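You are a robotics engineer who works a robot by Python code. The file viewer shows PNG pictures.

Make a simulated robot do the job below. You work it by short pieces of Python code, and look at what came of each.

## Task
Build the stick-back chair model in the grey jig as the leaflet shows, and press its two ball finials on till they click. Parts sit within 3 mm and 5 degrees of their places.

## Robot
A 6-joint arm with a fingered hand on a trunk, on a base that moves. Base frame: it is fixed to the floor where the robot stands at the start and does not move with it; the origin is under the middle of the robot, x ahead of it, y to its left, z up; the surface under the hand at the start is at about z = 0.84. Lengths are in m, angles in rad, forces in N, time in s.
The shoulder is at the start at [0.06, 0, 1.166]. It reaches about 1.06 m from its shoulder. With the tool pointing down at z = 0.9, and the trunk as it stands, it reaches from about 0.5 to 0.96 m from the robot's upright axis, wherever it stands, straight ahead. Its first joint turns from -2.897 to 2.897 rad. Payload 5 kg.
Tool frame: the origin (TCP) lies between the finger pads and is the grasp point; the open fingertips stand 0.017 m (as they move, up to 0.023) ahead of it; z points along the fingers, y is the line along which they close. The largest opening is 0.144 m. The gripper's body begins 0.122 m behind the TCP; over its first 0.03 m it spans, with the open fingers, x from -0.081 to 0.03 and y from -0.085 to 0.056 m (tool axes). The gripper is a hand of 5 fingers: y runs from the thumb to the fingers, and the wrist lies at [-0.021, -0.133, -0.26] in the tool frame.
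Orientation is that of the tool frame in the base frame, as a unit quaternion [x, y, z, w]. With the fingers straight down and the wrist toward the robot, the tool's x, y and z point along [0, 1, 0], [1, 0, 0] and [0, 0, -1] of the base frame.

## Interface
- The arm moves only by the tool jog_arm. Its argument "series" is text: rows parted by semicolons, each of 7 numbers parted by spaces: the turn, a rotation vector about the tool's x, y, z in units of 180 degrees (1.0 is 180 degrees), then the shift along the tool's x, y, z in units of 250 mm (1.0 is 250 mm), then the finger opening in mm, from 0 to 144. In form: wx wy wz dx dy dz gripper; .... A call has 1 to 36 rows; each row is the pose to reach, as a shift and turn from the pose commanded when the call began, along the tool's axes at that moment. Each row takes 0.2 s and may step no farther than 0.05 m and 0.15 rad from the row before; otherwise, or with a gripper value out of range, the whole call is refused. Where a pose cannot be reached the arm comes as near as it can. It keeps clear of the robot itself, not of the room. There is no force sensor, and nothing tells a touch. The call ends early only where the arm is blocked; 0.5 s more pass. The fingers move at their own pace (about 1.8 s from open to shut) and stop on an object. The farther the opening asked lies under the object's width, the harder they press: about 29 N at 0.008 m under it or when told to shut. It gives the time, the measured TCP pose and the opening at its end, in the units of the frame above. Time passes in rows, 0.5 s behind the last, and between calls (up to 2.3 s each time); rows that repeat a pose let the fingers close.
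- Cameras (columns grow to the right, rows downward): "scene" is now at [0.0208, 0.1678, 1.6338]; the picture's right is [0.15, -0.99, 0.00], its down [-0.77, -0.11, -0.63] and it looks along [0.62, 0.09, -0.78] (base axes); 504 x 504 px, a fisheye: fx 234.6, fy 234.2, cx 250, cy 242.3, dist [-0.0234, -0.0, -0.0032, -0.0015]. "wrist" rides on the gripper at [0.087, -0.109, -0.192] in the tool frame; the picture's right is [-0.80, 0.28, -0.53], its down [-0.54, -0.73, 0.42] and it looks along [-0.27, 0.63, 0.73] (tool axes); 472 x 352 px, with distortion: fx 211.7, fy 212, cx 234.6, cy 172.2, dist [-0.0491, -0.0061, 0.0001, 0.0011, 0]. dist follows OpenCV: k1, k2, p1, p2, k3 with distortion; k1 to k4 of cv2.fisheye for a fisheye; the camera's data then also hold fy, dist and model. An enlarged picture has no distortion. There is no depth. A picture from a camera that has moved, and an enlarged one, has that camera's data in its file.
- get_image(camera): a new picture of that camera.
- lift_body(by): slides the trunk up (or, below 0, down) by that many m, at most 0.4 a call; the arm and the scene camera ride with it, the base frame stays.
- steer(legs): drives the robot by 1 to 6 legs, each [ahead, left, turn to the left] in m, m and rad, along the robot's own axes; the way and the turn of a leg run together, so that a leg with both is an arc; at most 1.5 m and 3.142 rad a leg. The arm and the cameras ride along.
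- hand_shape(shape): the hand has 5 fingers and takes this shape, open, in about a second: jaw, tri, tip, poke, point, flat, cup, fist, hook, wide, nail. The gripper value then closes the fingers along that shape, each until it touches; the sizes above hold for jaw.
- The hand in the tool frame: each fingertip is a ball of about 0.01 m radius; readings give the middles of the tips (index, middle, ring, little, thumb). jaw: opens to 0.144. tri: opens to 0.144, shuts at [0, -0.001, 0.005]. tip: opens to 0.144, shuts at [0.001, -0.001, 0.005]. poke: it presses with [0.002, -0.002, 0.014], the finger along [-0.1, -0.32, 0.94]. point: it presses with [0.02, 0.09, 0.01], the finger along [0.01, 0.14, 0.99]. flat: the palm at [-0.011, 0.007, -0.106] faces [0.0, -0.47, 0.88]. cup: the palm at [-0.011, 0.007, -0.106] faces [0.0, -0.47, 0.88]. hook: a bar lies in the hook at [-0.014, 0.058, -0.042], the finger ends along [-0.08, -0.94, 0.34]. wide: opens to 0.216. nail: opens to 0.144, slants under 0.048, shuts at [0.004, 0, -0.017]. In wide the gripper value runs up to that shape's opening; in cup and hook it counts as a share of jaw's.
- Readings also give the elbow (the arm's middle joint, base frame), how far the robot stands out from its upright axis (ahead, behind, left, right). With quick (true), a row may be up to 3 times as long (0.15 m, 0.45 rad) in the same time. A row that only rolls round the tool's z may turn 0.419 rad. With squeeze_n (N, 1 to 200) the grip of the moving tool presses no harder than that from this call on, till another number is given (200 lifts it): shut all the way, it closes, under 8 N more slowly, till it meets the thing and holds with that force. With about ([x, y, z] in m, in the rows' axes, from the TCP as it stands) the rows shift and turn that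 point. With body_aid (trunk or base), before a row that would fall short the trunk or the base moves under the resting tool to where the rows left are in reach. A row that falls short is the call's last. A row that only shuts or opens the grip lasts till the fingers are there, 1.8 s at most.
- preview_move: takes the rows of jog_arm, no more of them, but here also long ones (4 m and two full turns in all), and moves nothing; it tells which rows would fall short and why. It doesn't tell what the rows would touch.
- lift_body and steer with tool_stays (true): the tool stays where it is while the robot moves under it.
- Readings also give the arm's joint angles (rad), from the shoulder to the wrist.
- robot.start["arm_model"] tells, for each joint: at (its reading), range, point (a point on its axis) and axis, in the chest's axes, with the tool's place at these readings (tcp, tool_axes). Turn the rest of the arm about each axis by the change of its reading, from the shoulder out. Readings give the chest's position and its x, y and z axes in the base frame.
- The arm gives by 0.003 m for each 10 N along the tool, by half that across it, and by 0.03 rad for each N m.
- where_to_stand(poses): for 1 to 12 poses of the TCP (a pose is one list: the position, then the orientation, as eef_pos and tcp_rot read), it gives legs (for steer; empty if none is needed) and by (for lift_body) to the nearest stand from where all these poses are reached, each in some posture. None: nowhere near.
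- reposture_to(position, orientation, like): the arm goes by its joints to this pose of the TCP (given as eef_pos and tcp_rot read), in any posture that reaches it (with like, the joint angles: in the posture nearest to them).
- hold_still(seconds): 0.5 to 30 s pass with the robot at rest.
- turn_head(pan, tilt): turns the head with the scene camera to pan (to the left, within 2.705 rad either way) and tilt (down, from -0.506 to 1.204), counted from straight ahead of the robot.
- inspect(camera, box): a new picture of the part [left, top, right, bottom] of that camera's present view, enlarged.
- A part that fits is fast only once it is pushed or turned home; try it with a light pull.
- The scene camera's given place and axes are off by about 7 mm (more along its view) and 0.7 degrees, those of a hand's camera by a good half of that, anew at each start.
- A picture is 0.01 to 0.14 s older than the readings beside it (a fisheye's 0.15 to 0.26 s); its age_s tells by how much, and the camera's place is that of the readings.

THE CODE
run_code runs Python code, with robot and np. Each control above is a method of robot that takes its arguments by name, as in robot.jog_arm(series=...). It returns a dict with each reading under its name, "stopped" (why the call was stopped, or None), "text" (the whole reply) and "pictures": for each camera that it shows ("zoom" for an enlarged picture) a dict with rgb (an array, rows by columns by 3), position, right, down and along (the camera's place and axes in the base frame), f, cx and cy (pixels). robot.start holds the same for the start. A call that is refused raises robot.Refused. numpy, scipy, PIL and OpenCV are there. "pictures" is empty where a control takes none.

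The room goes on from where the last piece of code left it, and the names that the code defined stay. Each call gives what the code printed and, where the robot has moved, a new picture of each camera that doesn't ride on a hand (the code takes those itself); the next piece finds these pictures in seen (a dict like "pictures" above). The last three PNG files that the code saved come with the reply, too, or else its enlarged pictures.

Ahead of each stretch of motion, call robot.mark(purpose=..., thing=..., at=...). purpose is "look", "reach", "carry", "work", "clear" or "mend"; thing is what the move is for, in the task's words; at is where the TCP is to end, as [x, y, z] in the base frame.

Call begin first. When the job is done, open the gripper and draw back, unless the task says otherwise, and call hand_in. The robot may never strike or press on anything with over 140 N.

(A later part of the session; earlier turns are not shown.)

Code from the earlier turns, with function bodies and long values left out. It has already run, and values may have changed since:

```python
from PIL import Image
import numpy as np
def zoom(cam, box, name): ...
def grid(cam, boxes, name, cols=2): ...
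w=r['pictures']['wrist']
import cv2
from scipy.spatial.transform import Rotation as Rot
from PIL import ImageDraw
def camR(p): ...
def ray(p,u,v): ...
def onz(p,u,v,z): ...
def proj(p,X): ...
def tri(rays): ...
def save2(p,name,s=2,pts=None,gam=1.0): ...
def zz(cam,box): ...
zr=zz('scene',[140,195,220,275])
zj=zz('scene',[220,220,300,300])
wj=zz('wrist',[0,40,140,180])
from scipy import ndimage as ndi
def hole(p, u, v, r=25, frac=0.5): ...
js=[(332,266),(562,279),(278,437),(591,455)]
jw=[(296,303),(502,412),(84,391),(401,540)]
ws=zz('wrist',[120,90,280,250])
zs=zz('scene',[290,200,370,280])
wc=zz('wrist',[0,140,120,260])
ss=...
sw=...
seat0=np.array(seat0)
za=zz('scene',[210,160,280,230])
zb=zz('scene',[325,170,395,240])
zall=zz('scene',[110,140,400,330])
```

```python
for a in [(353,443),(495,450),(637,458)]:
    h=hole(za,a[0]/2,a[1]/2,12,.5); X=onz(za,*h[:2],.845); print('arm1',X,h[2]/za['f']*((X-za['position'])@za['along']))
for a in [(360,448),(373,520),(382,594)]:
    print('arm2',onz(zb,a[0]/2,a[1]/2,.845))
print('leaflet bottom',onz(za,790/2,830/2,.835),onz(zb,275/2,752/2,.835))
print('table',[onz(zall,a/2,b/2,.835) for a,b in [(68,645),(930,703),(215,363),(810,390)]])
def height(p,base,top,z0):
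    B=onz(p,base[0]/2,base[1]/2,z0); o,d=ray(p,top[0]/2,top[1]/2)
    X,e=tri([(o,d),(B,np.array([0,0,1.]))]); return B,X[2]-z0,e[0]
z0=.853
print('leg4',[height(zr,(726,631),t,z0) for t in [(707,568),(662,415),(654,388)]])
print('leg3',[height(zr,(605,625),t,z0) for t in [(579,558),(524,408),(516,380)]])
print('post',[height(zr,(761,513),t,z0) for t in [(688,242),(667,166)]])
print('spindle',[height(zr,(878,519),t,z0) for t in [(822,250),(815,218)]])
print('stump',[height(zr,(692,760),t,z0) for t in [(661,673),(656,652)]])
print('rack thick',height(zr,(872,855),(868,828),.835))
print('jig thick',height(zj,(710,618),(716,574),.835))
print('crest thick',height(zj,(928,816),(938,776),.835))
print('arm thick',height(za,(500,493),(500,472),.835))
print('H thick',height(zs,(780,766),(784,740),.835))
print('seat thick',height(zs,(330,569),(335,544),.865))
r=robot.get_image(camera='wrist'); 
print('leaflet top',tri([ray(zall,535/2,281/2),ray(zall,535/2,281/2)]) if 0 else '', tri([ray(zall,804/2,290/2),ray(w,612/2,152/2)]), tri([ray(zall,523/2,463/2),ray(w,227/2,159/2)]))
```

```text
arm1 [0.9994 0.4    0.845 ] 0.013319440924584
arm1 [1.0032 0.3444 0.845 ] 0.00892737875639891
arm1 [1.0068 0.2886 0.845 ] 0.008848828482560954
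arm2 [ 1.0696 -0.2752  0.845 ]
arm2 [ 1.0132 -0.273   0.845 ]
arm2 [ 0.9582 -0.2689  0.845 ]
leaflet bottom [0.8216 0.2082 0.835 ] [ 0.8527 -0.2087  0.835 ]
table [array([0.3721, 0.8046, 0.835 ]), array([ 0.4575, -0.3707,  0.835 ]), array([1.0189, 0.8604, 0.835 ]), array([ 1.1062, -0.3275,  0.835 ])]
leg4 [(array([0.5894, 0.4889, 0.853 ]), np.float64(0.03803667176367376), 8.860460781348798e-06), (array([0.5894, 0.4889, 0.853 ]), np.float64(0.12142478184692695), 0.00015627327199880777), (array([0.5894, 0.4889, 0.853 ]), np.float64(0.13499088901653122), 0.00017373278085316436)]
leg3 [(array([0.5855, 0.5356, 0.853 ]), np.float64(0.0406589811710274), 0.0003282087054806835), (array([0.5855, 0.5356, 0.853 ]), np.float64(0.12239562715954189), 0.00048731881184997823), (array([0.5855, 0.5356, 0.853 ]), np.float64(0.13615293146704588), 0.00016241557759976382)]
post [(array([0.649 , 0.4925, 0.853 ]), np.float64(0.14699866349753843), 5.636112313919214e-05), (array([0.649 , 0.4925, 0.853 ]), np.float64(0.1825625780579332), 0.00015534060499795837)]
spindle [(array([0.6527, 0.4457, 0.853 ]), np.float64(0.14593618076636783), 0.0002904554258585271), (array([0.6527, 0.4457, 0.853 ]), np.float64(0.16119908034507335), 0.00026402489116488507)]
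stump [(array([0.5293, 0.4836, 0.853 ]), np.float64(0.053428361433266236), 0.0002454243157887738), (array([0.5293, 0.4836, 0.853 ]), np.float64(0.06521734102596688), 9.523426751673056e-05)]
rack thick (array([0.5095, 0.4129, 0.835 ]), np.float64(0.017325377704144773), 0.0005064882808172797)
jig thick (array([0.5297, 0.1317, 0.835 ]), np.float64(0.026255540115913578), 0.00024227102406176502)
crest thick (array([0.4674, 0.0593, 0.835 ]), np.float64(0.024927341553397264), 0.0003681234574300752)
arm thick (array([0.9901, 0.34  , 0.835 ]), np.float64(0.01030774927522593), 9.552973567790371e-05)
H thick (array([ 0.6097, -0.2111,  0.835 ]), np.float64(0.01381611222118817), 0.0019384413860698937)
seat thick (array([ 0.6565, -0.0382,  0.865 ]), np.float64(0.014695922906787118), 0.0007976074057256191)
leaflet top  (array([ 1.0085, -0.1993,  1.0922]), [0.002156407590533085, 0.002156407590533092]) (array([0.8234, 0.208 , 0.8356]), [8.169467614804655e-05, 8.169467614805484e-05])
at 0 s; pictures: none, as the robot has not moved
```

```python
from scipy.optimize import least_squares
AM=robot.start['arm_model']
q0=np.array(AM['at']);PT=np.array(AM['point']);AX=np.array(AM['axis']);RG=np.array(AM['range'])
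T0=np.eye(4);T0[:3,:3]=Rot.from_matrix(np.array(AM['tool_axes']).T).as_matrix();T0[:3,3]=AM['tcp']
def fk(q,pts=False):
    T=np.eye(4);P=[]
    for i in range(7):
        P.append((T@np.r_[PT[i],1])[:3])
        if i==2: continue
        a=AX[i]/np.linalg.norm(AX[i]);R=Rot.from_rotvec(a*(q[i]-q0[i])).as_matrix()
        M=np.eye(4);M[:3,:3]=R;M[:3,3]=PT[i]-R@PT[i];T=T@M
    return (T@T0,np.array(P)) if pts else T@T0
IDX=[0,1,3,4,5,6]
def ik(p,R,qi,base=(0,0,0),cz=1.165):
    Rb=Rot.from_euler('z',base[2]).as_matrix()
    pl=Rb.T@(np.array(p)-np.array([base[0],base[1],cz]));Rl=Rb.T@R
    def f(x):
        q=np.zeros(7);q[IDX]=x;T=fk(q)
        return np.r_[T[:3,3]-pl,0.2*Rot.from_matrix(T[:3,:3]@Rl.T).as_rotvec()]
    s=least_squares(f,np.clip(np.array(qi)[IDX],RG[IDX,0]+1e-3,RG[IDX,1]-1e-3),bounds=(RG[IDX,0],RG[IDX,1]))
    q=np.zeros(7);q[IDX]=s.x;return q,np.linalg.norm(s.fun)
def Rt(psi,lean=0,pitch=0):
    # psi: heading of tool y (deg); lean about tool y; pitch about tool x
    c,s=np.cos(np.radians(psi)),np.sin(np.radians(psi))
    R=np.array([[-s,c,0],[c,s,0],[0,0,-1.]]).T
    return R@Rot.from_euler('y',lean,degrees=True).as_matrix()@Rot.from_euler('x',pitch,degrees=True).as_matrix()
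for base in [(0,0,0),(0,.3,0)]:
  print(base)
  for nm,p in dict(leg4=[.589,.489,.965],leg1=[.578,.63,.965],jig=[.6,.23,.97],top=[.67,.23,1.2]).items():
    for psi in [-90,-60,0,45,90]:
        q=q0.copy()
        for t in np.linspace(0,1,6)[1:]:
            q,e=ik(np.array([.51+base[0],-.118+base[1],1.1])*(1-t)+t*np.array(p),Rt(psi*t),q,base)
        print(nm,psi,np.round(q,2),round(e,4))
```

```text
(0, 0, 0)
leg4 -90 [-0.89  1.38  0.    0.21 -1.48  2.56  1.33] 0.0222
leg4 -60 [-0.93  1.11  0.    0.71 -1.23  1.96  1.4 ] 0.0
leg4 0 [-0.87  0.67  0.    1.49 -1.01  0.81  1.21] 0.0
leg4 45 [-0.7   0.61  0.    1.59  0.08  0.35 -0.32] 0.0
leg4 90 [-0.57  0.78  0.    1.29  0.49  0.98 -1.71] 0.0
leg1 -90 [-1.    1.37  0.    0.21 -1.16  2.19  1.72] 0.0838
leg1 -60 [-1.04  1.38  0.    0.21 -1.26  2.04  1.35] 0.0495
leg1 0 [-1.01  1.01  0.    0.9  -0.97  1.14  1.01] 0.0
leg1 45 [-0.87  0.86  0.    1.15 -0.25  0.56  0.02] 0.0
leg1 90 [-0.74  1.07  0.    0.79  0.31  1.06 -1.4 ] 0.0
jig -90 [-0.61  0.71  0.    1.39 -1.06  1.76  1.81] 0.0
jig -60 [-0.63  0.54  0.    1.68 -1.1   1.33  1.7 ] 0.0
jig 0 [-0.47  0.29  0.    2.06 -1.07  0.39  1.24] 0.0
jig 45 [-0.26  0.34  0.    2.    0.84  0.44 -1.47] 0.0
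jig 90 [-0.17  0.55  0.    1.66  0.49  1.14 -2.19] 0.0
top -90 [-0.55  0.84  0.    0.61 -1.7   2.65  0.85] 0.0
top -60 [-0.57  0.52  0.    1.12 -1.24  1.86  1.06] 0.0
top 0 [-0.41  0.21  0.    1.56 -0.59  0.93  0.34] 0.0
top 45 [-0.22  0.28  0.    1.47  0.16  1.02 -1.03] 0.0
top 90 [-0.15  0.58  0.    1.03  0.11  1.74 -2.01] 0.0
(0, 0.3, 0)
leg4 -90 [-0.57  0.64  0.    1.54 -1.04  1.65  1.86] 0.0
leg4 -60 [-0.58  0.47  0.    1.81 -1.11  1.24  1.74] 0.0
leg4 0 [-0.4   0.24  0.    2.15 -1.12  0.32  1.27] 0.0
leg4 45 [-0.18  0.3   0.    2.07  0.91  0.48 -1.62] 0.0
leg4 90 [-0.1   0.52  0.    1.73  0.48  1.16 -2.27] 0.0
leg1 -90 [-0.75  0.86  0.    1.16 -1.09  1.95  1.79] 0.0
leg1 -60 [-0.79  0.67  0.    1.49 -1.09  1.49  1.7 ] 0.0
leg1 0 [-0.68  0.38  0.    1.94 -1.11  0.55  1.34] 0.0
leg1 45 [-0.47  0.38  0.    1.95  0.72  0.31 -1.11] 0.0
leg1 90 [-0.35  0.57  0.    1.65  0.56  1.01 -2.03] 0.0
jig -90 [-0.12  0.44  0.    1.84 -1.1   1.28  1.77] 0.0
jig -60 [-0.08  0.29  0.    2.07 -1.18  0.84  1.63] 0.0
jig 0 [ 0.22  0.2   0.    2.19  0.81  0.2  -1.08] 0.0
jig 45 [ 0.37  0.38  0.    1.94  0.68  0.89 -2.06] 0.0
jig 90 [ 0.35  0.62  0.    1.55  0.19  1.53 -2.65] 0.0
top -90 [-0.11  0.42  0.    1.27 -1.23  1.86  1.14] 0.0
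top -60 [-0.07  0.22  0.    1.54 -1.02  1.35  0.94] 0.0
top 0 [ 0.19  0.11  0.    1.69 -0.05  0.84 -0.5 ] 0.0
top 45 [ 0.33  0.32  0.    1.41  0.24  1.38 -1.68] 0.0
top 90 [ 0.31  0.68  0.    0.87 -0.16  2.21 -2.6 ] 0.0
at 0 s; pictures: none, as the robot has not moved
```

```python
zh=zz('scene',[340,185,424,269]); save2(zh,'zh.png',gam=.7)
wh=zz('wrist',[170,80,472,340]); save2(wh,'wh.png',gam=.7)
print(robot.start['text'])
```

```text
time: 0.0
eef_pos: [0.5113, -0.1184, 1.1038]
tcp_rot: [0.708, 0.707, 0.0, -0.001]
grip_width: 0.1438
shape: jaw
fingertips: [[0.0087, 0.0809, 0.0053], [-0.0161, 0.082, 0.006], [-0.0387, 0.0829, -0.0003], [-0.0615, 0.0806, -0.0263], [0.0, -0.0831, 0.0033]]
joint angles: [0.414, -0.209, 0.0, 2.26, 0.33, 0.627, -0.927]
elbow: [0.0273, 0.013, 1.5201]
trunk travel left (down, up): [-0.575, 0.015]
robot x, y, heading: [-0.0009, 0.0014, 0.003]
stands out: [0.619, 0.319, 0.319, 0.319]
chest position: [0.0003, -0.0002, 1.165]
chest axes: [[1.0, 0.0, -0.0004], [0.0, 1.0, -0.0001], [0.0004, 0.0001, 1.0]]
head pan, tilt: [0.147, 0.894]
at 0 s; pictures: zh.png, wh.png
```

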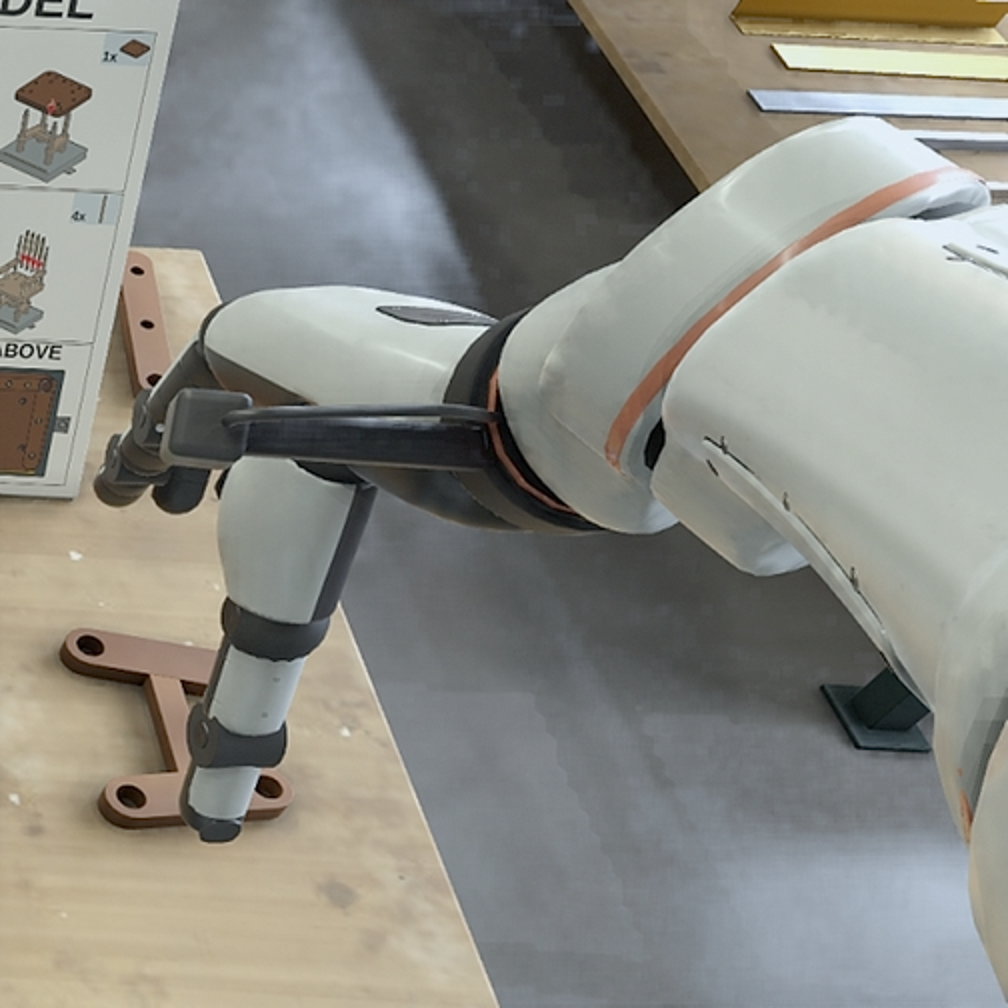

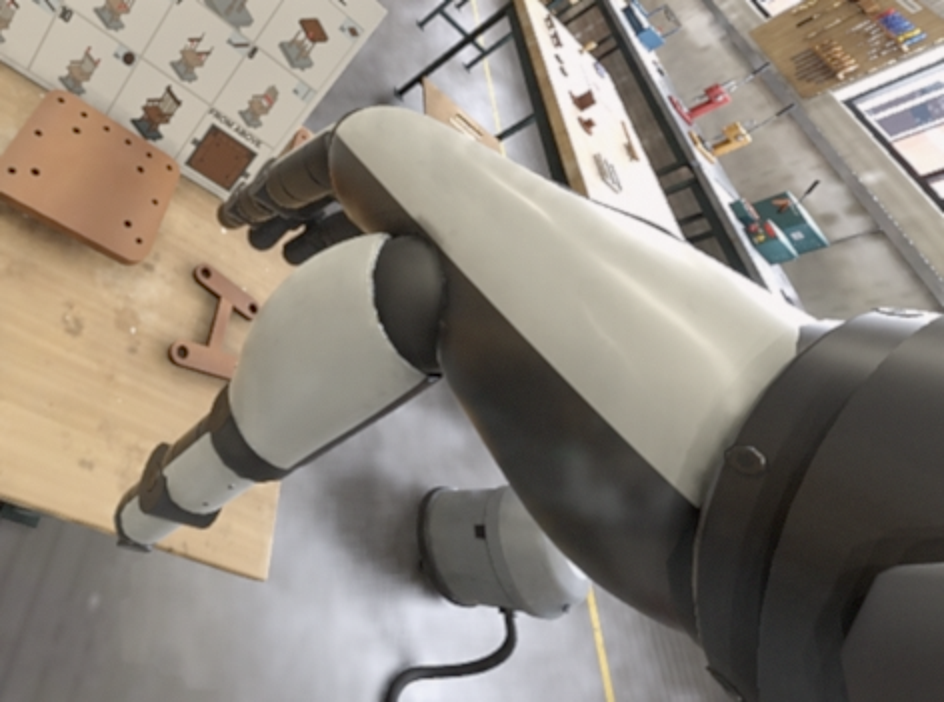

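```python
LOG=[]
def show(r):
    print('t',r['time'],'pos',r['eef_pos'],'q',r['tcp_rot'],'w',r['grip_width'],'stopped',r['stopped'])
    print(' tips',r['fingertips'],'\n joints',r['joint angles'],'chest',r['chest position'],'base',r['robot x, y, heading'])
robot.mark(purpose='reach',thing='first leg',at=[0.589,0.489,0.965])
r=robot.hand_shape(shape='tip'); show(r); last=r
zh=zz('scene',[340,185,424,269]); save2(zh,'zh.png',gam=.7)
wh=zz('wrist',[170,80,400,300]); save2(wh,'wh.png',gam=.7)
print(zh['position'],zh['along'],wh['position'],wh['along'],wh['right'])
```

```text
t 0.9 pos [0.5112, -0.1184, 1.1039] q [0.708, 0.706, -0.001, 0.0] w 0.1402 stopped None
 tips [[-0.0004, 0.0765, 0.006], [-0.013, -0.0048, -0.0607], [-0.0358, -0.0104, -0.0757], [-0.052, -0.013, -0.0802], [0.0, -0.0831, 0.0033]] 
 joints [0.414, -0.211, 0.0, 2.262, 0.328, 0.625, -0.925] chest [0.0002, -0.0002, 1.165] base [-0.0009, 0.0014, 0.003]
[0.0206 0.1678 1.6338] [ 0.6196  0.0909 -0.7796] [ 0.4028 -0.0314  1.2942] [ 0.6265 -0.2686 -0.7317] [ 0.2831 -0.7962  0.5348]
at 1 s; pictures: scene, zh.png, wh.png
```

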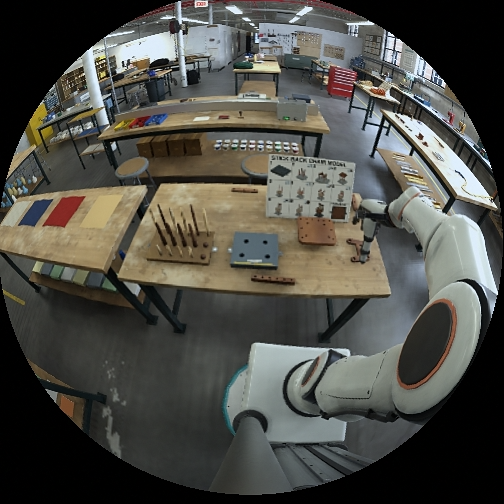

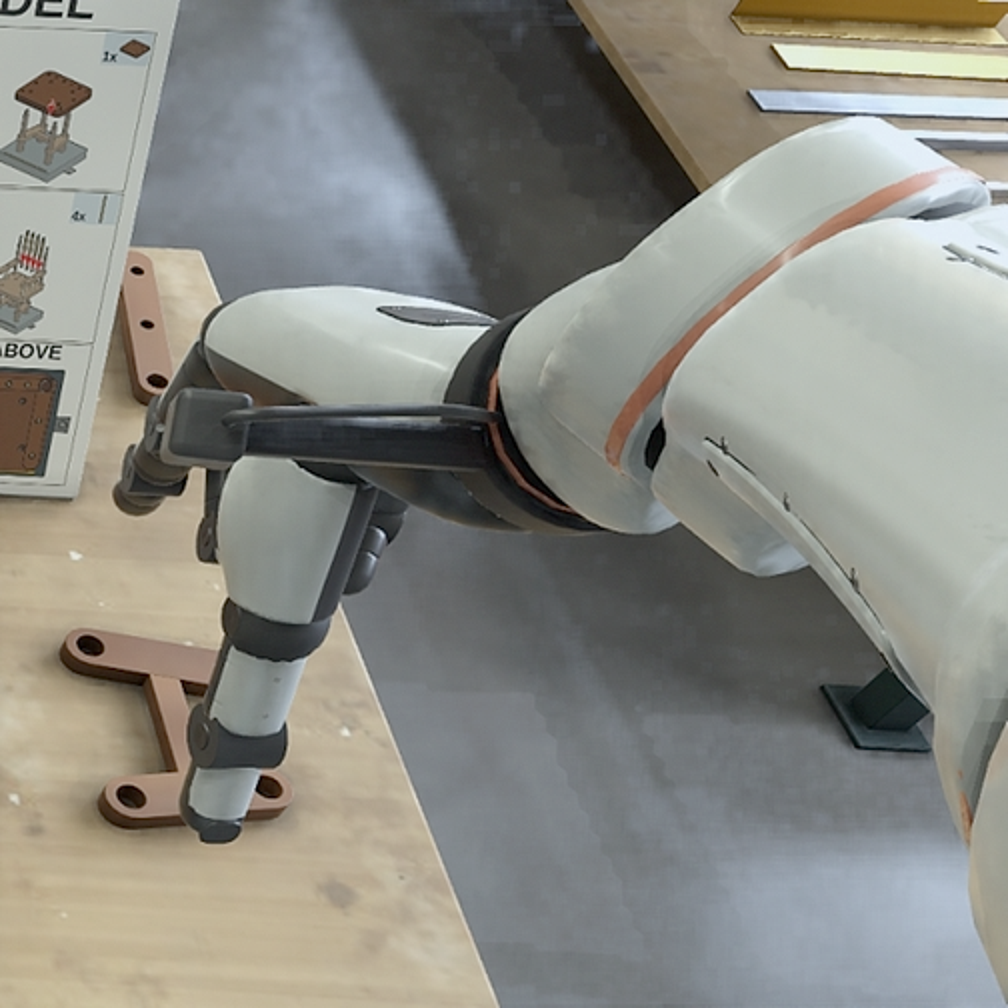

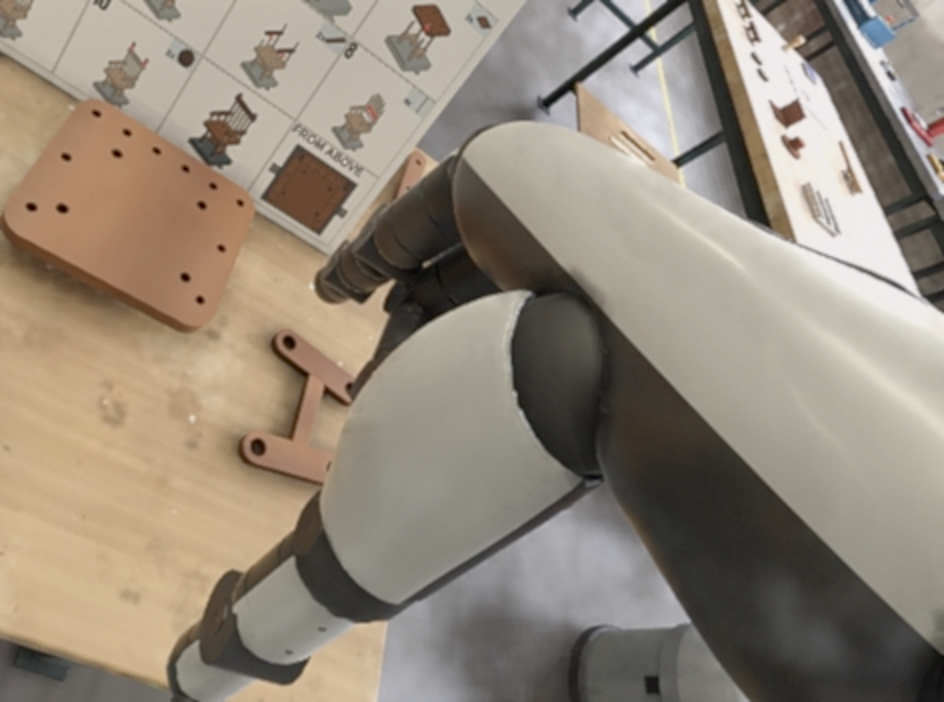

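```python
def caps(q,base=(0,0,0),cz=1.165):
    T,P=fk(q,True); Rb=Rot.from_euler('z',base[2]).as_matrix(); o=np.array([base[0],base[1],cz])
    W=lambda x:Rb@x+o; H=lambda x:W(T[:3,:3]@np.array(x)+T[:3,3])
    return [(W(P[1]),W(P[3]),.085),(W(P[3]),W(P[4]),.08),(W(P[4]),W(P[5]),.065),(W(P[5]),W(P[6]),.06),(W(P[6]),H([-.02,-.08,-.185]),.05),
            (H([-.02,-.06,-.16]),H([-.02,.02,-.11]),.045),(H([0.02,-.14,-.24]),H([.087,-.109,-.2]),.02),(H([0,-.04,-.1]),H([0,-.02,0]),.016),(H([-.04,.03,-.1]),H([-.04,.03,-.04]),.03)]
def segd(a,b,c,d):
    t=np.linspace(0,1,60)[:,None];A=a+(b-a)*t;u=d-c;s=np.clip((A-c)@u/(u@u),0,1)[:,None]
    return np.linalg.norm(A-c-s*u,axis=1).min()
def vis(X,q,base,cz=1.165):
    cam=Rot.from_euler('z',base[2]).as_matrix()@np.array([.0208,.1678,0])+np.array([base[0],base[1],cz+.4688])
    return [round(segd(cam,np.array(X),a,b)-r,3) for a,b,r in caps(q,base,cz)]
s=seen['scene']; im=Image.fromarray(s['rgb']).resize((1008,1008)); d=ImageDraw.Draw(im)
for a,b,rr in caps(np.array(last['joint angles'])):
    for t in np.linspace(0,1,4):
        X=a+(b-a)*t;u,v=proj(s,X)[0]*2;R_=2*235*np.arcsin(min(1,rr/np.linalg.norm(X-s['position'])));d.ellipse([u-R_,v-R_,u+R_,v+R_],outline=(0,255,0))
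im.save('cap.png')
qs=np.array([-.3,.4,0,1.9,-1.1,1.2,1.7])
for by in [0,.15,.25,.35,.45]:
  for psi in [-60,-40]:
    out=[]
    for nm,p,dz in [('jig',[.6,.23,.99],.13),('back',[.67,.23,1.16],.16),('stump',[.57,.23,1.06],.06),('leg4',[.589,.489,.975],.03),('leg1',[.578,.63,.975],.03)]:
        q,e=ik(p,Rt(psi),qs,(0,by,0)); v=vis(np.array(p)-[0,0,dz],q,(0,by,0))
        out.append(f"{nm} e{e:.3f} j6 {q[5]:.1f} vis {min(v[:7]):.3f}/{int(np.argmin(v[:7]))}")
    print(by,psi,' | '.join(out))
```

```text
0 -60 jig e0.000 j6 1.4 vis -0.005/0 | back e0.000 j6 1.8 vis -0.009/0 | stump e0.000 j6 1.5 vis -0.007/1 | leg4 e0.000 j6 2.0 vis -0.077/1 | leg1 e0.050 j6 2.0 vis -0.050/1
0 -40 jig e0.000 j6 1.1 vis 0.010/0 | back e0.000 j6 1.4 vis 0.007/1 | stump e0.000 j6 1.2 vis -0.002/1 | leg4 e0.000 j6 1.5 vis -0.060/1 | leg1 e0.024 j6 1.9 vis -0.047/1
0.15 -60 jig e0.000 j6 1.1 vis 0.011/0 | back e0.000 j6 1.5 vis 0.012/0 | stump e0.000 j6 1.3 vis 0.009/1 | leg4 e0.000 j6 1.5 vis -0.031/0 | leg1 e0.000 j6 1.9 vis -0.070/1
0.15 -40 jig e0.000 j6 0.8 vis 0.027/0 | back e0.000 j6 1.2 vis 0.026/1 | stump e0.000 j6 0.9 vis 0.014/1 | leg4 e0.000 j6 1.2 vis -0.022/1 | leg1 e0.000 j6 1.5 vis -0.056/1
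0.25 -60 jig e0.000 j6 1.0 vis 0.014/0 | back e0.000 j6 1.3 vis 0.016/0 | stump e0.000 j6 1.1 vis 0.016/1 | leg4 e0.000 j6 1.3 vis -0.013/0 | leg1 e0.000 j6 1.6 vis -0.039/1
0.25 -40 jig e0.000 j6 0.6 vis 0.028/0 | back e0.000 j6 1.0 vis 0.032/1 | stump e0.000 j6 0.8 vis 0.023/1 | leg4 e0.000 j6 1.0 vis -0.005/1 | leg1 e0.000 j6 1.3 vis -0.030/1
0.35 -60 jig e0.000 j6 0.8 vis 0.009/0 | back e0.000 j6 1.2 vis 0.012/0 | stump e0.000 j6 0.9 vis 0.020/1 | leg4 e0.000 j6 1.2 vis 0.001/0 | leg1 e0.000 j6 1.4 vis -0.018/0
0.35 -40 jig e0.000 j6 0.5 vis 0.022/0 | back e0.000 j6 0.9 vis 0.026/0 | stump e0.000 j6 0.6 vis 0.028/1 | leg4 e0.000 j6 0.9 vis 0.008/1 | leg1 e0.000 j6 1.1 vis -0.011/1
0.45 -60 jig e0.000 j6 0.7 vis 0.000/0 | back e0.000 j6 1.1 vis 0.003/0 | stump e0.000 j6 0.8 vis 0.008/0 | leg4 e0.000 j6 1.0 vis 0.008/0 | leg1 e0.000 j6 1.2 vis -0.003/0
0.45 -40 jig e0.000 j6 0.3 vis 0.012/0 | back e0.000 j6 0.8 vis 0.016/0 | stump e0.000 j6 0.5 vis 0.017/0 | leg4 e0.000 j6 0.7 vis 0.019/1 | leg1 e0.000 j6 1.0 vis 0.002/1
at 1 s; pictures: cap.png
```

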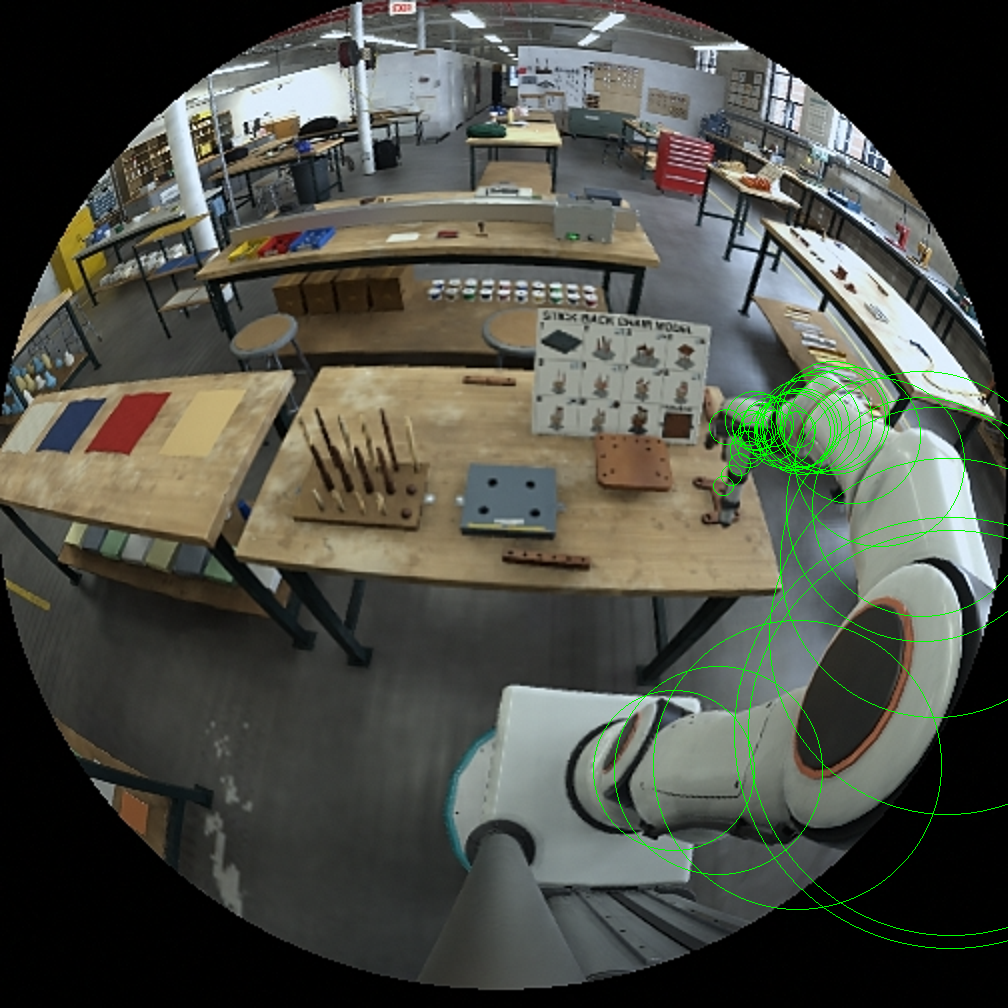

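```python
from scipy.spatial.transform import Slerp
class St: pass
S=St(); S.p=np.array([0.5104,-0.1186,1.105]); S.R=Rt(0); S.g=144.; S.last=last
def basepose(r):
    A=np.array(r['chest axes']); return np.array(r['chest position'][:2]),np.arctan2(A[0][1]-A[1][0],A[0][0]+A[1][1])
def mpose(r=None):
    r=r or S.last; return np.array(r['eef_pos']),Rot.from_quat(r['tcp_rot']).as_matrix()
def drive(legs):
    b0,h0=basepose(S.last); r=robot.steer(legs=legs); b1,h1=basepose(r)
    Rz=Rot.from_euler('z',h1-h0).as_matrix()
    S.p=Rz@(S.p-np.r_[b0,0])+np.r_[b1,0]; S.R=Rz@S.R; S.last=r; rep(r); return r
def rep(r):
    p,R=mpose(r)
    print('t',r['time'],'pos',p,'err mm',np.round((p-S.p)*1000,1),'rot err',np.round(Rot.from_matrix(R@S.R.T).as_rotvec(),4),'w',r['grip_width'],'stop',r['stopped'])
    print('  tips',r['fingertips'][0],r['fingertips'][4],'q',r['joint angles'],'chest',r['chest position'])
def plan(wps,blend=0.03):
    # wps: dicts p,R,g,v (m per row on the stretch leading to it)
    P=[S.p];Rs=[S.R];G=[S.g];V=[]
    for w in wps:
        P.append(np.array(w.get('p',P[-1]),float));Rs.append(w.get('R',Rs[-1]));G.append(float(w.get('g',G[-1])));V.append(w.get('v',0.045))
    n=len(wps); sl=Slerp(np.arange(n+1),Rot.from_matrix(np.array(Rs)))
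    u=np.linspace(0,n,400*n+1); X=np.array([np.interp(u,np.arange(n+1),np.array(P)[:,k]) for k in range(3)]).T
    for i in range(1,n):
        la=np.linalg.norm(P[i]-P[i-1]);lb=np.linalg.norm(P[i+1]-P[i]); b=min(wps[i-1].get('b',blend),la/2,lb/2)
        if b<1e-4: continue
        ua,ub=i-b/la,i+b/lb; A=P[i]+(P[i-1]-P[i])*b/la;B=P[i]+(P[i+1]-P[i])*b/lb
        m=(u>=ua)&(u<=ub); t=np.where(u[m]<i,(u[m]-ua)/(i-ua)/2,.5+(u[m]-i)/(ub-i)/2)[:,None]
        X[m]=(1-t)**2*A+2*t*(1-t)*P[i]+t*t*B
    RR=sl(u); seg=np.minimum(u[:-1].astype(int),n-1); v=np.array(V)[seg]
    dl=np.linalg.norm(np.diff(X,axis=0),axis=1); da=(RR[:-1].inv()*RR[1:]).magnitude()
    ds=np.maximum(np.maximum(dl,da/3.0),1e-7)
    dg=np.abs(np.diff(np.interp(u,np.arange(n+1),G)))
    vm=np.minimum(v,np.where(dg>0,ds/np.maximum(dg,1e-9)*16,1)); vm=np.r_[vm,vm[-1]]; vm[0]=min(vm[0],.006);vm[-1]=min(vm[-1],.003)
    a=0.016
    for i in range(1,len(vm)): vm[i]=min(vm[i],np.sqrt(vm[i-1]**2+2*a*ds[i-1]))
    for i in range(len(vm)-2,-1,-1): vm[i]=min(vm[i],np.sqrt(vm[i+1]**2+2*a*ds[i]))
    T=np.r_[0,np.cumsum(ds/((vm[1:]+vm[:-1])/2))]; N=max(1,int(np.ceil(T[-1]-1e-6)))
    ui=np.interp(np.arange(1,N+1)*T[-1]/N,T,u)
    return [(np.array([np.interp(x,u,X[:,k]) for k in range(3)]),sl(min(x,n)).as_matrix(),float(np.interp(x,np.arange(n+1),G))) for x in ui]
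def series(rows):
    out=[]
    for p,R,g in rows:
        w=Rot.from_matrix(S.R.T@R).as_rotvec()/np.pi; d=S.R.T@(p-S.p)/0.25
        out.append(' '.join(f'{x:.6f}' for x in np.r_[w,d])+f' {g:.1f}')
    return '; '.join(out)
def run(rows,**kw):
    while rows:
        ch=rows[:36];rows=rows[36:]
        r=robot.jog_arm(series=series(ch),**kw); S.last=r
        S.p,S.R,S.g=ch[-1]
        if r['stopped']:
            print('STOPPED',r['text']); break
    rep(r); return r
def move(wps,blend=0.03,**kw): return run(plan(wps,blend),**kw)
def prev(wps,blend=0.03):
    rows=plan(wps,blend); k=max(1,int(np.ceil(len(rows)/36))); print(len(rows),'rows',robot.preview_move(series=series(rows[::-1][::k][::-1]))['text'])
def grip(g,sq=None,n=1):
    kw={} if sq is None else dict(squeeze_n=sq)
    return run([(S.p,S.R,g)]*n,**kw)
START=dict(zj=zj,zs=zs,zr=zr,za=za,zb=zb,wj=wj,ws=ws,wc=wc)
zh0=zh
robot.mark(purpose='reach',thing='first leg',at=[0.589,0.489,0.975])
r=drive([[0,0.33,0]]); print(r['text'])
w=robot.get_image(camera='wrist')['pictures']['wrist']; save2(w,'w.png')
```

```text
t 3.2 pos [0.5108 0.2189 1.1047] err mm [-0.1  1.1 -0.3] rot err [ 0.0014 -0.0014 -0.0003] w 0.1402 stop None
  tips [-0.0004, 0.0765, 0.006] [0.0, -0.0831, 0.0033] q [0.414, -0.209, 0.0, 2.26, 0.328, 0.625, -0.925] chest [-0.0003, 0.3317, 1.1647]
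time: 3.2
eef_pos: [0.5108, 0.2189, 1.1047]
tcp_rot: [0.704, 0.71, 0.001, 0.0]
grip_width: 0.1402
shape: tip
fingertips: [[-0.0004, 0.0765, 0.006], [-0.0131, -0.0041, -0.067], [-0.0352, -0.0096, -0.0787], [-0.0511, -0.0113, -0.0887], [0.0, -0.0831, 0.0033]]
joint angles: [0.414, -0.209, 0.0, 2.26, 0.328, 0.625, -0.925]
elbow: [0.0287, 0.3461, 1.5217]
trunk travel left (down, up): [-0.575, 0.015]
robot x, y, heading: [0.0002, 0.3317, 0.007]
stands out: [0.601, 0.319, 0.319, 0.319]
chest position: [-0.0003, 0.3317, 1.1647]
chest axes: [[1.0, 0.0088, -0.0004], [-0.0088, 1.0, 0.0002], [0.0004, -0.0002, 1.0]]
head pan, tilt: [0.145, 0.894]
at 3 s; pictures: scene, w.png
```

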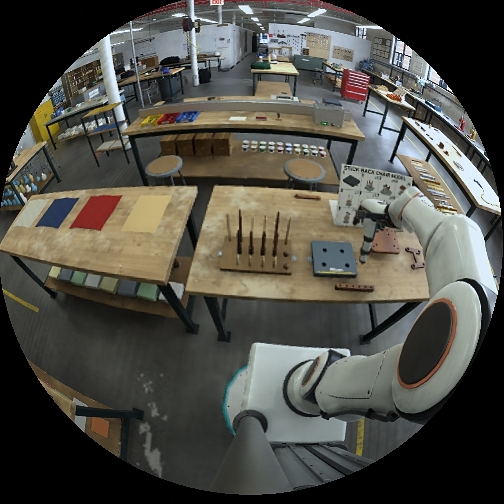

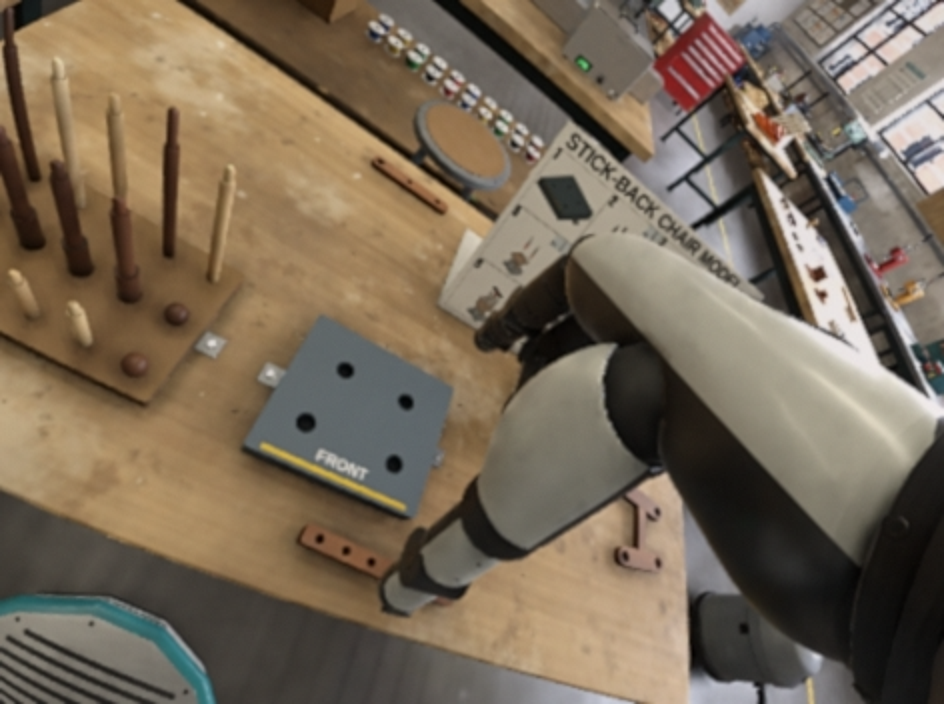

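```python
def samp(img,uv):
    return np.stack([ndi.map_coordinates(img[...,c],[uv[...,1],uv[...,0]],order=1,mode='nearest') for c in range(img.shape[2])],-1)
def fimg(p):
    if '_f' not in p: p['_f']=ndi.gaussian_filter(p['rgb'].astype(np.float32),(0.7,0.7,0))
    return p['_f']
def circ(X,r,n=48):
    t=np.linspace(0,2*np.pi,n,endpoint=False); return np.array(X)+r*np.c_[np.cos(t),np.sin(t),0*t]
def fithole(p,X,r,search=8):
    # returns image position of the hole's centre, scale, quality
    img=fimg(p).mean(2,keepdims=True); H,W=img.shape[:2]
    c=proj(p,X)[0]; e=proj(p,circ(X,r))
    if e[:,0].min()<3 or e[:,1].min()<3 or e[:,0].max()>W-4 or e[:,1].max()>H-4: return None
    t=np.roll(e,-1,0)-np.roll(e,1,0); n=np.c_[t[:,1],-t[:,0]]; n/=np.linalg.norm(n,axis=1)[:,None]
    if ((e-c)*n).sum()<0: n=-n
    g=np.arange(-search,search+.1,1.);D=np.array(np.meshgrid(g,g)).reshape(2,-1).T
    a=samp(img,e[None]+D[:,None]+1.5*n)[...,0];b=samp(img,e[None]+D[:,None]-1.5*n)[...,0]
    sc=np.clip((a-b)/(a+b+10),-.3,.3).mean(1); d=D[np.argmax(sc)].copy(); dr=0
    s=np.arange(-3,3.01,.25)
    for it in range(3):
        pr=samp(img,(e+d+dr*n)[:,None]+s[None,:,None]*n[:,None])[...,0]; gr=np.gradient(pr,axis=1)
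        k=gr.argmax(1); mx=gr.max(1); ww=np.clip(gr-.6*mx[:,None],0,None)*(np.abs(s[None]-s[k][:,None])<1.6); off=(ww*s).sum(1)/(ww.sum(1)+1e-9)
        w=np.clip(mx/np.median(mx+1e-9),0,1); A=np.c_[n,np.ones(len(n))]
        ww=w.copy()
        for _ in range(4):
            x=np.linalg.lstsq(A*ww[:,None],off*ww,rcond=None)[0]; res=off-A@x; ww=w/np.sqrt(1+(res/.3)**2)
        d+=x[:2];dr+=x[2]
    depth=(np.array(X)-p['position'])@p['along']
    return dict(uv=c+d,dr=dr*depth/p['f'],q=float(sc.max()),rms=float(np.sqrt(np.mean(res**2))),d=d)
CAL={'scene':np.zeros(6),'wrist':np.zeros(6)}
POSEC={}
def applyc(p,c):
    R=camR(p); R2=R@Rot.from_rotvec(c[3:]).as_matrix(); o=dict(p)
    o.update(position=np.array(p['position'])+R@c[:3],right=R2[:,0],down=R2[:,1],along=R2[:,2]); return o
def cal(p): return applyc(p,CAL[p['cam']]+POSEC.get((p['cam'],p['stop']),np.zeros(6)))
def zat(cam,X,size=None):
    # enlarged picture centred on a base-frame point
    full=robot.get_image(camera=cam)['pictures'][cam] if FULL.get(cam,{}).get('stop')!=S.last['time'] else FULL[cam]
    full.update(cam=cam,stop=S.last['time']);FULL[cam]=full
    u,v=proj(cal(full),X).mean(0); H,W=full['rgb'].shape[:2]
    size=size or (84 if cam=='scene' else 90); sw,sh=size,size*H/W
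    l=int(np.clip(u-sw/2,0,W-sw));t=int(np.clip(v-sh/2,0,H-sh))
    p=zz(cam,[l,t,l+sw,t+sh]); p.update(cam=cam,stop=S.last['time']); return p
FULL={}
for k,p in START.items(): p.update(cam='scene' if k[0]=='z' else 'wrist',stop=0.0)
LM={};LR={}
for k,X in zip(['jBL','jBR','jFL','jFR'],[[0.6374,0.2733,0.8596],[0.6436,0.1937,0.8594],[0.5633,0.2798,0.8586],[0.5712,0.1762,0.8586]]): LM[k]=np.array(X);LR[k]=.0103
for i,X in enumerate(seat0): LM[f's{i}']=X;LR[f's{i}']=.0049 if i in(6,7,10,11) else .0043
for i,a in enumerate([(220.6,349.1),(265.4,354.1),(310.3,358.9),(355.5,363.9),(401,368.9),(446.5,373.9)]): LM[f'c{i}']=onz(zj,*a,.858);LR[f'c{i}']=.0043
for k,X in zip(['h0','h1','h2','h3'],[[0.7272,-0.1984,0.8433],[0.6237,-0.2059,0.8431],[0.7205,-0.2721,0.8433],[0.6410,-0.2784,0.8433]]): LM[k]=np.array(X);LR[k]=.0082
for k,X,rr in zip(['a0','a1','a2'],[[0.9994,0.4,0.845],[1.0032,0.3444,0.845],[1.0068,0.2886,0.845]],[.0066,.0044,.0044]): LM[k]=np.array(X);LR[k]=rr
OBS=[]
def observe(p,keys=None,search=8,verbose=True,add=True):
    pc=cal(p); out=[]
    for k in keys or LM:
        if (LM[k]-pc['position'])@pc['along']<.05: continue
        h=fithole(pc,LM[k],LR[k],search)
        if h and h['q']>.17 and h['rms']<.45 and abs(h['dr'])<.0009:
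            out.append((k,h))
            if add: OBS.append((p,k,h['uv']))
    if verbose: print(p['cam'],p['stop'],' '.join(f"{k}({h['d'][0]:.1f},{h['d'][1]:.1f};{(h['dr']+LR[k])*2000:.1f})" for k,h in out))
    return out
for p in START.values(): observe(p)
G=lambda pre:[LM[k] for k in LM if k.startswith(pre)]
P1=dict(j=zat('scene',G('j')+G('c')),s=zat('scene',G('s')+G('h')),a=zat('scene',G('a')),wj=zat('wrist',G('j'),130),wa=zat('wrist',G('a')),wc=zat('wrist',G('c')),wh=zat('wrist',G('h')),r=zat('scene',[[.59,.56,.92]]),wr=zat('wrist',[[.59,.50,.92]],190))
for k,p in P1.items(): observe(p,search=14)
save2(P1['r'],'r.png',gam=.8);save2(P1['wr'],'wr.png',gam=.8);save2(P1['s'],'s.png')
```

```text
scene 0.0 jBL(-0.4,-1.4;20.6) jBR(-0.4,-1.2;20.6) jFL(-0.6,-1.8;20.6) jFR(-0.6,-1.4;20.6) c0(-0.0,0.0;8.7) c1(-0.1,-0.1;8.7) c2(-0.1,-0.0;8.7) c3(-0.0,-0.0;8.7) c4(-0.1,-0.1;8.7) c5(0.0,-0.1;8.7)
scene 0.0 s0(0.0,-0.4;8.3) s1(0.0,-0.3;8.3) s2(-0.0,-0.2;8.3) s3(0.0,-0.2;8.3) s4(0.0,-0.1;8.3) s5(0.1,-0.1;8.3) s6(-0.1,-0.3;9.5) s7(0.0,-0.1;9.5) s8(-0.0,-0.4;8.3) s9(-0.0,-0.1;8.3) s10(-0.1,-0.5;9.6) s11(-0.1,-0.2;9.5) s12(-0.2,-0.6;8.3) s13(-0.2,-0.2;8.3) c5(-0.2,-0.6;8.6) h0(0.2,0.0;15.5) h1(0.0,-0.1;15.6)
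scene 0.0 
scene 0.0 a0(-0.1,-0.0;13.4) a1(0.0,-0.0;8.9) a2(-0.0,-0.1;8.8)
scene 0.0 s5(0.2,0.4;8.3) s9(0.2,0.5;8.3) s11(0.2,0.4;9.5) s13(0.1,0.4;8.3) h0(0.7,0.7;15.5)
wrist 0.0 jBL(-0.3,0.8;20.2) jBR(-0.2,0.6;20.1) jFL(-0.7,1.1;20.3) jFR(-0.2,0.9;20.2) s8(-0.1,0.4;7.3) s10(-0.1,0.5;8.7) s12(-0.1,0.6;7.5) a2(-1.6,-1.2;8.1)
wrist 0.0 s0(-0.0,0.2;7.3) s1(-0.0,0.2;7.2) s2(-0.1,0.1;7.2) s3(-0.1,0.1;7.3) s4(0.0,0.1;7.2) s5(0.0,0.0;7.1) s6(-0.1,0.2;8.5) s7(0.0,0.1;8.4) s8(-0.1,0.3;7.4) s9(0.1,0.2;7.2) s10(0.0,0.4;8.6) s11(0.1,0.2;8.5) s12(0.0,0.5;7.6) s13(0.0,0.2;7.3) h1(0.1,0.0;14.7)
wrist 0.0 c1(2.9,3.8;8.4) c2(2.9,3.6;8.4) c3(2.9,3.1;8.4) c4(2.8,2.6;8.4) c5(2.9,2.3;8.4)
scene 3.2 jBL(1.3,-1.1;20.5) jBR(1.5,-0.8;20.6) jFL(1.7,-1.3;20.6) jFR(1.7,-1.0;20.5) s4(1.2,0.4;8.3) s5(1.1,0.5;8.2) s7(1.6,0.5;9.5) s10(1.9,0.2;9.5) s12(2.0,0.0;8.3) c0(1.9,0.0;8.6) c1(1.9,-0.0;8.7) c2(1.9,0.1;8.7) c3(1.9,0.2;8.6) c4(1.8,0.2;8.6) c5(1.8,0.2;8.6)
scene 3.2 s4(1.0,0.3;8.2) s5(0.8,0.4;8.2) s7(1.2,0.4;9.3) s9(1.1,0.5;8.2) s10(1.4,0.1;9.4) s11(1.5,0.5;9.4) s12(15.2,-7.5;9.2) s13(1.4,0.5;8.2) c2(1.5,0.1;8.5) c3(1.4,0.1;8.5) c4(1.3,0.1;8.5) c5(1.4,0.1;8.5) h0(2.0,0.8;15.5) h1(2.0,0.8;15.5) h2(2.8,1.1;15.6)
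scene 3.2 a0(1.2,-0.2;13.3) a1(1.3,-0.1;8.8) a2(1.2,0.0;8.7)
wrist 3.2 jBL(-1.3,-2.0;20.3) jBR(-1.4,-2.2;20.2) jFL(-0.5,-1.6;20.3) jFR(-0.8,-2.3;20.3)
wrist 3.2 a0(-4.8,-4.1;13.2) a1(-4.4,-3.9;8.6) a2(-4.3,-4.3;8.5)
wrist 3.2 c0(0.5,-1.3;8.6) c1(0.1,-2.1;8.6) c2(-0.1,-2.5;8.6)
wrist 3.2 h1(-2.6,-5.6;15.3) h2(-2.0,-4.8;15.3) h3(-3.0,-5.8;15.3)
scene 3.2 
wrist 3.2 jBL(-1.0,-1.1;19.8)
at 3 s; pictures: r.png, wr.png, s.png
```

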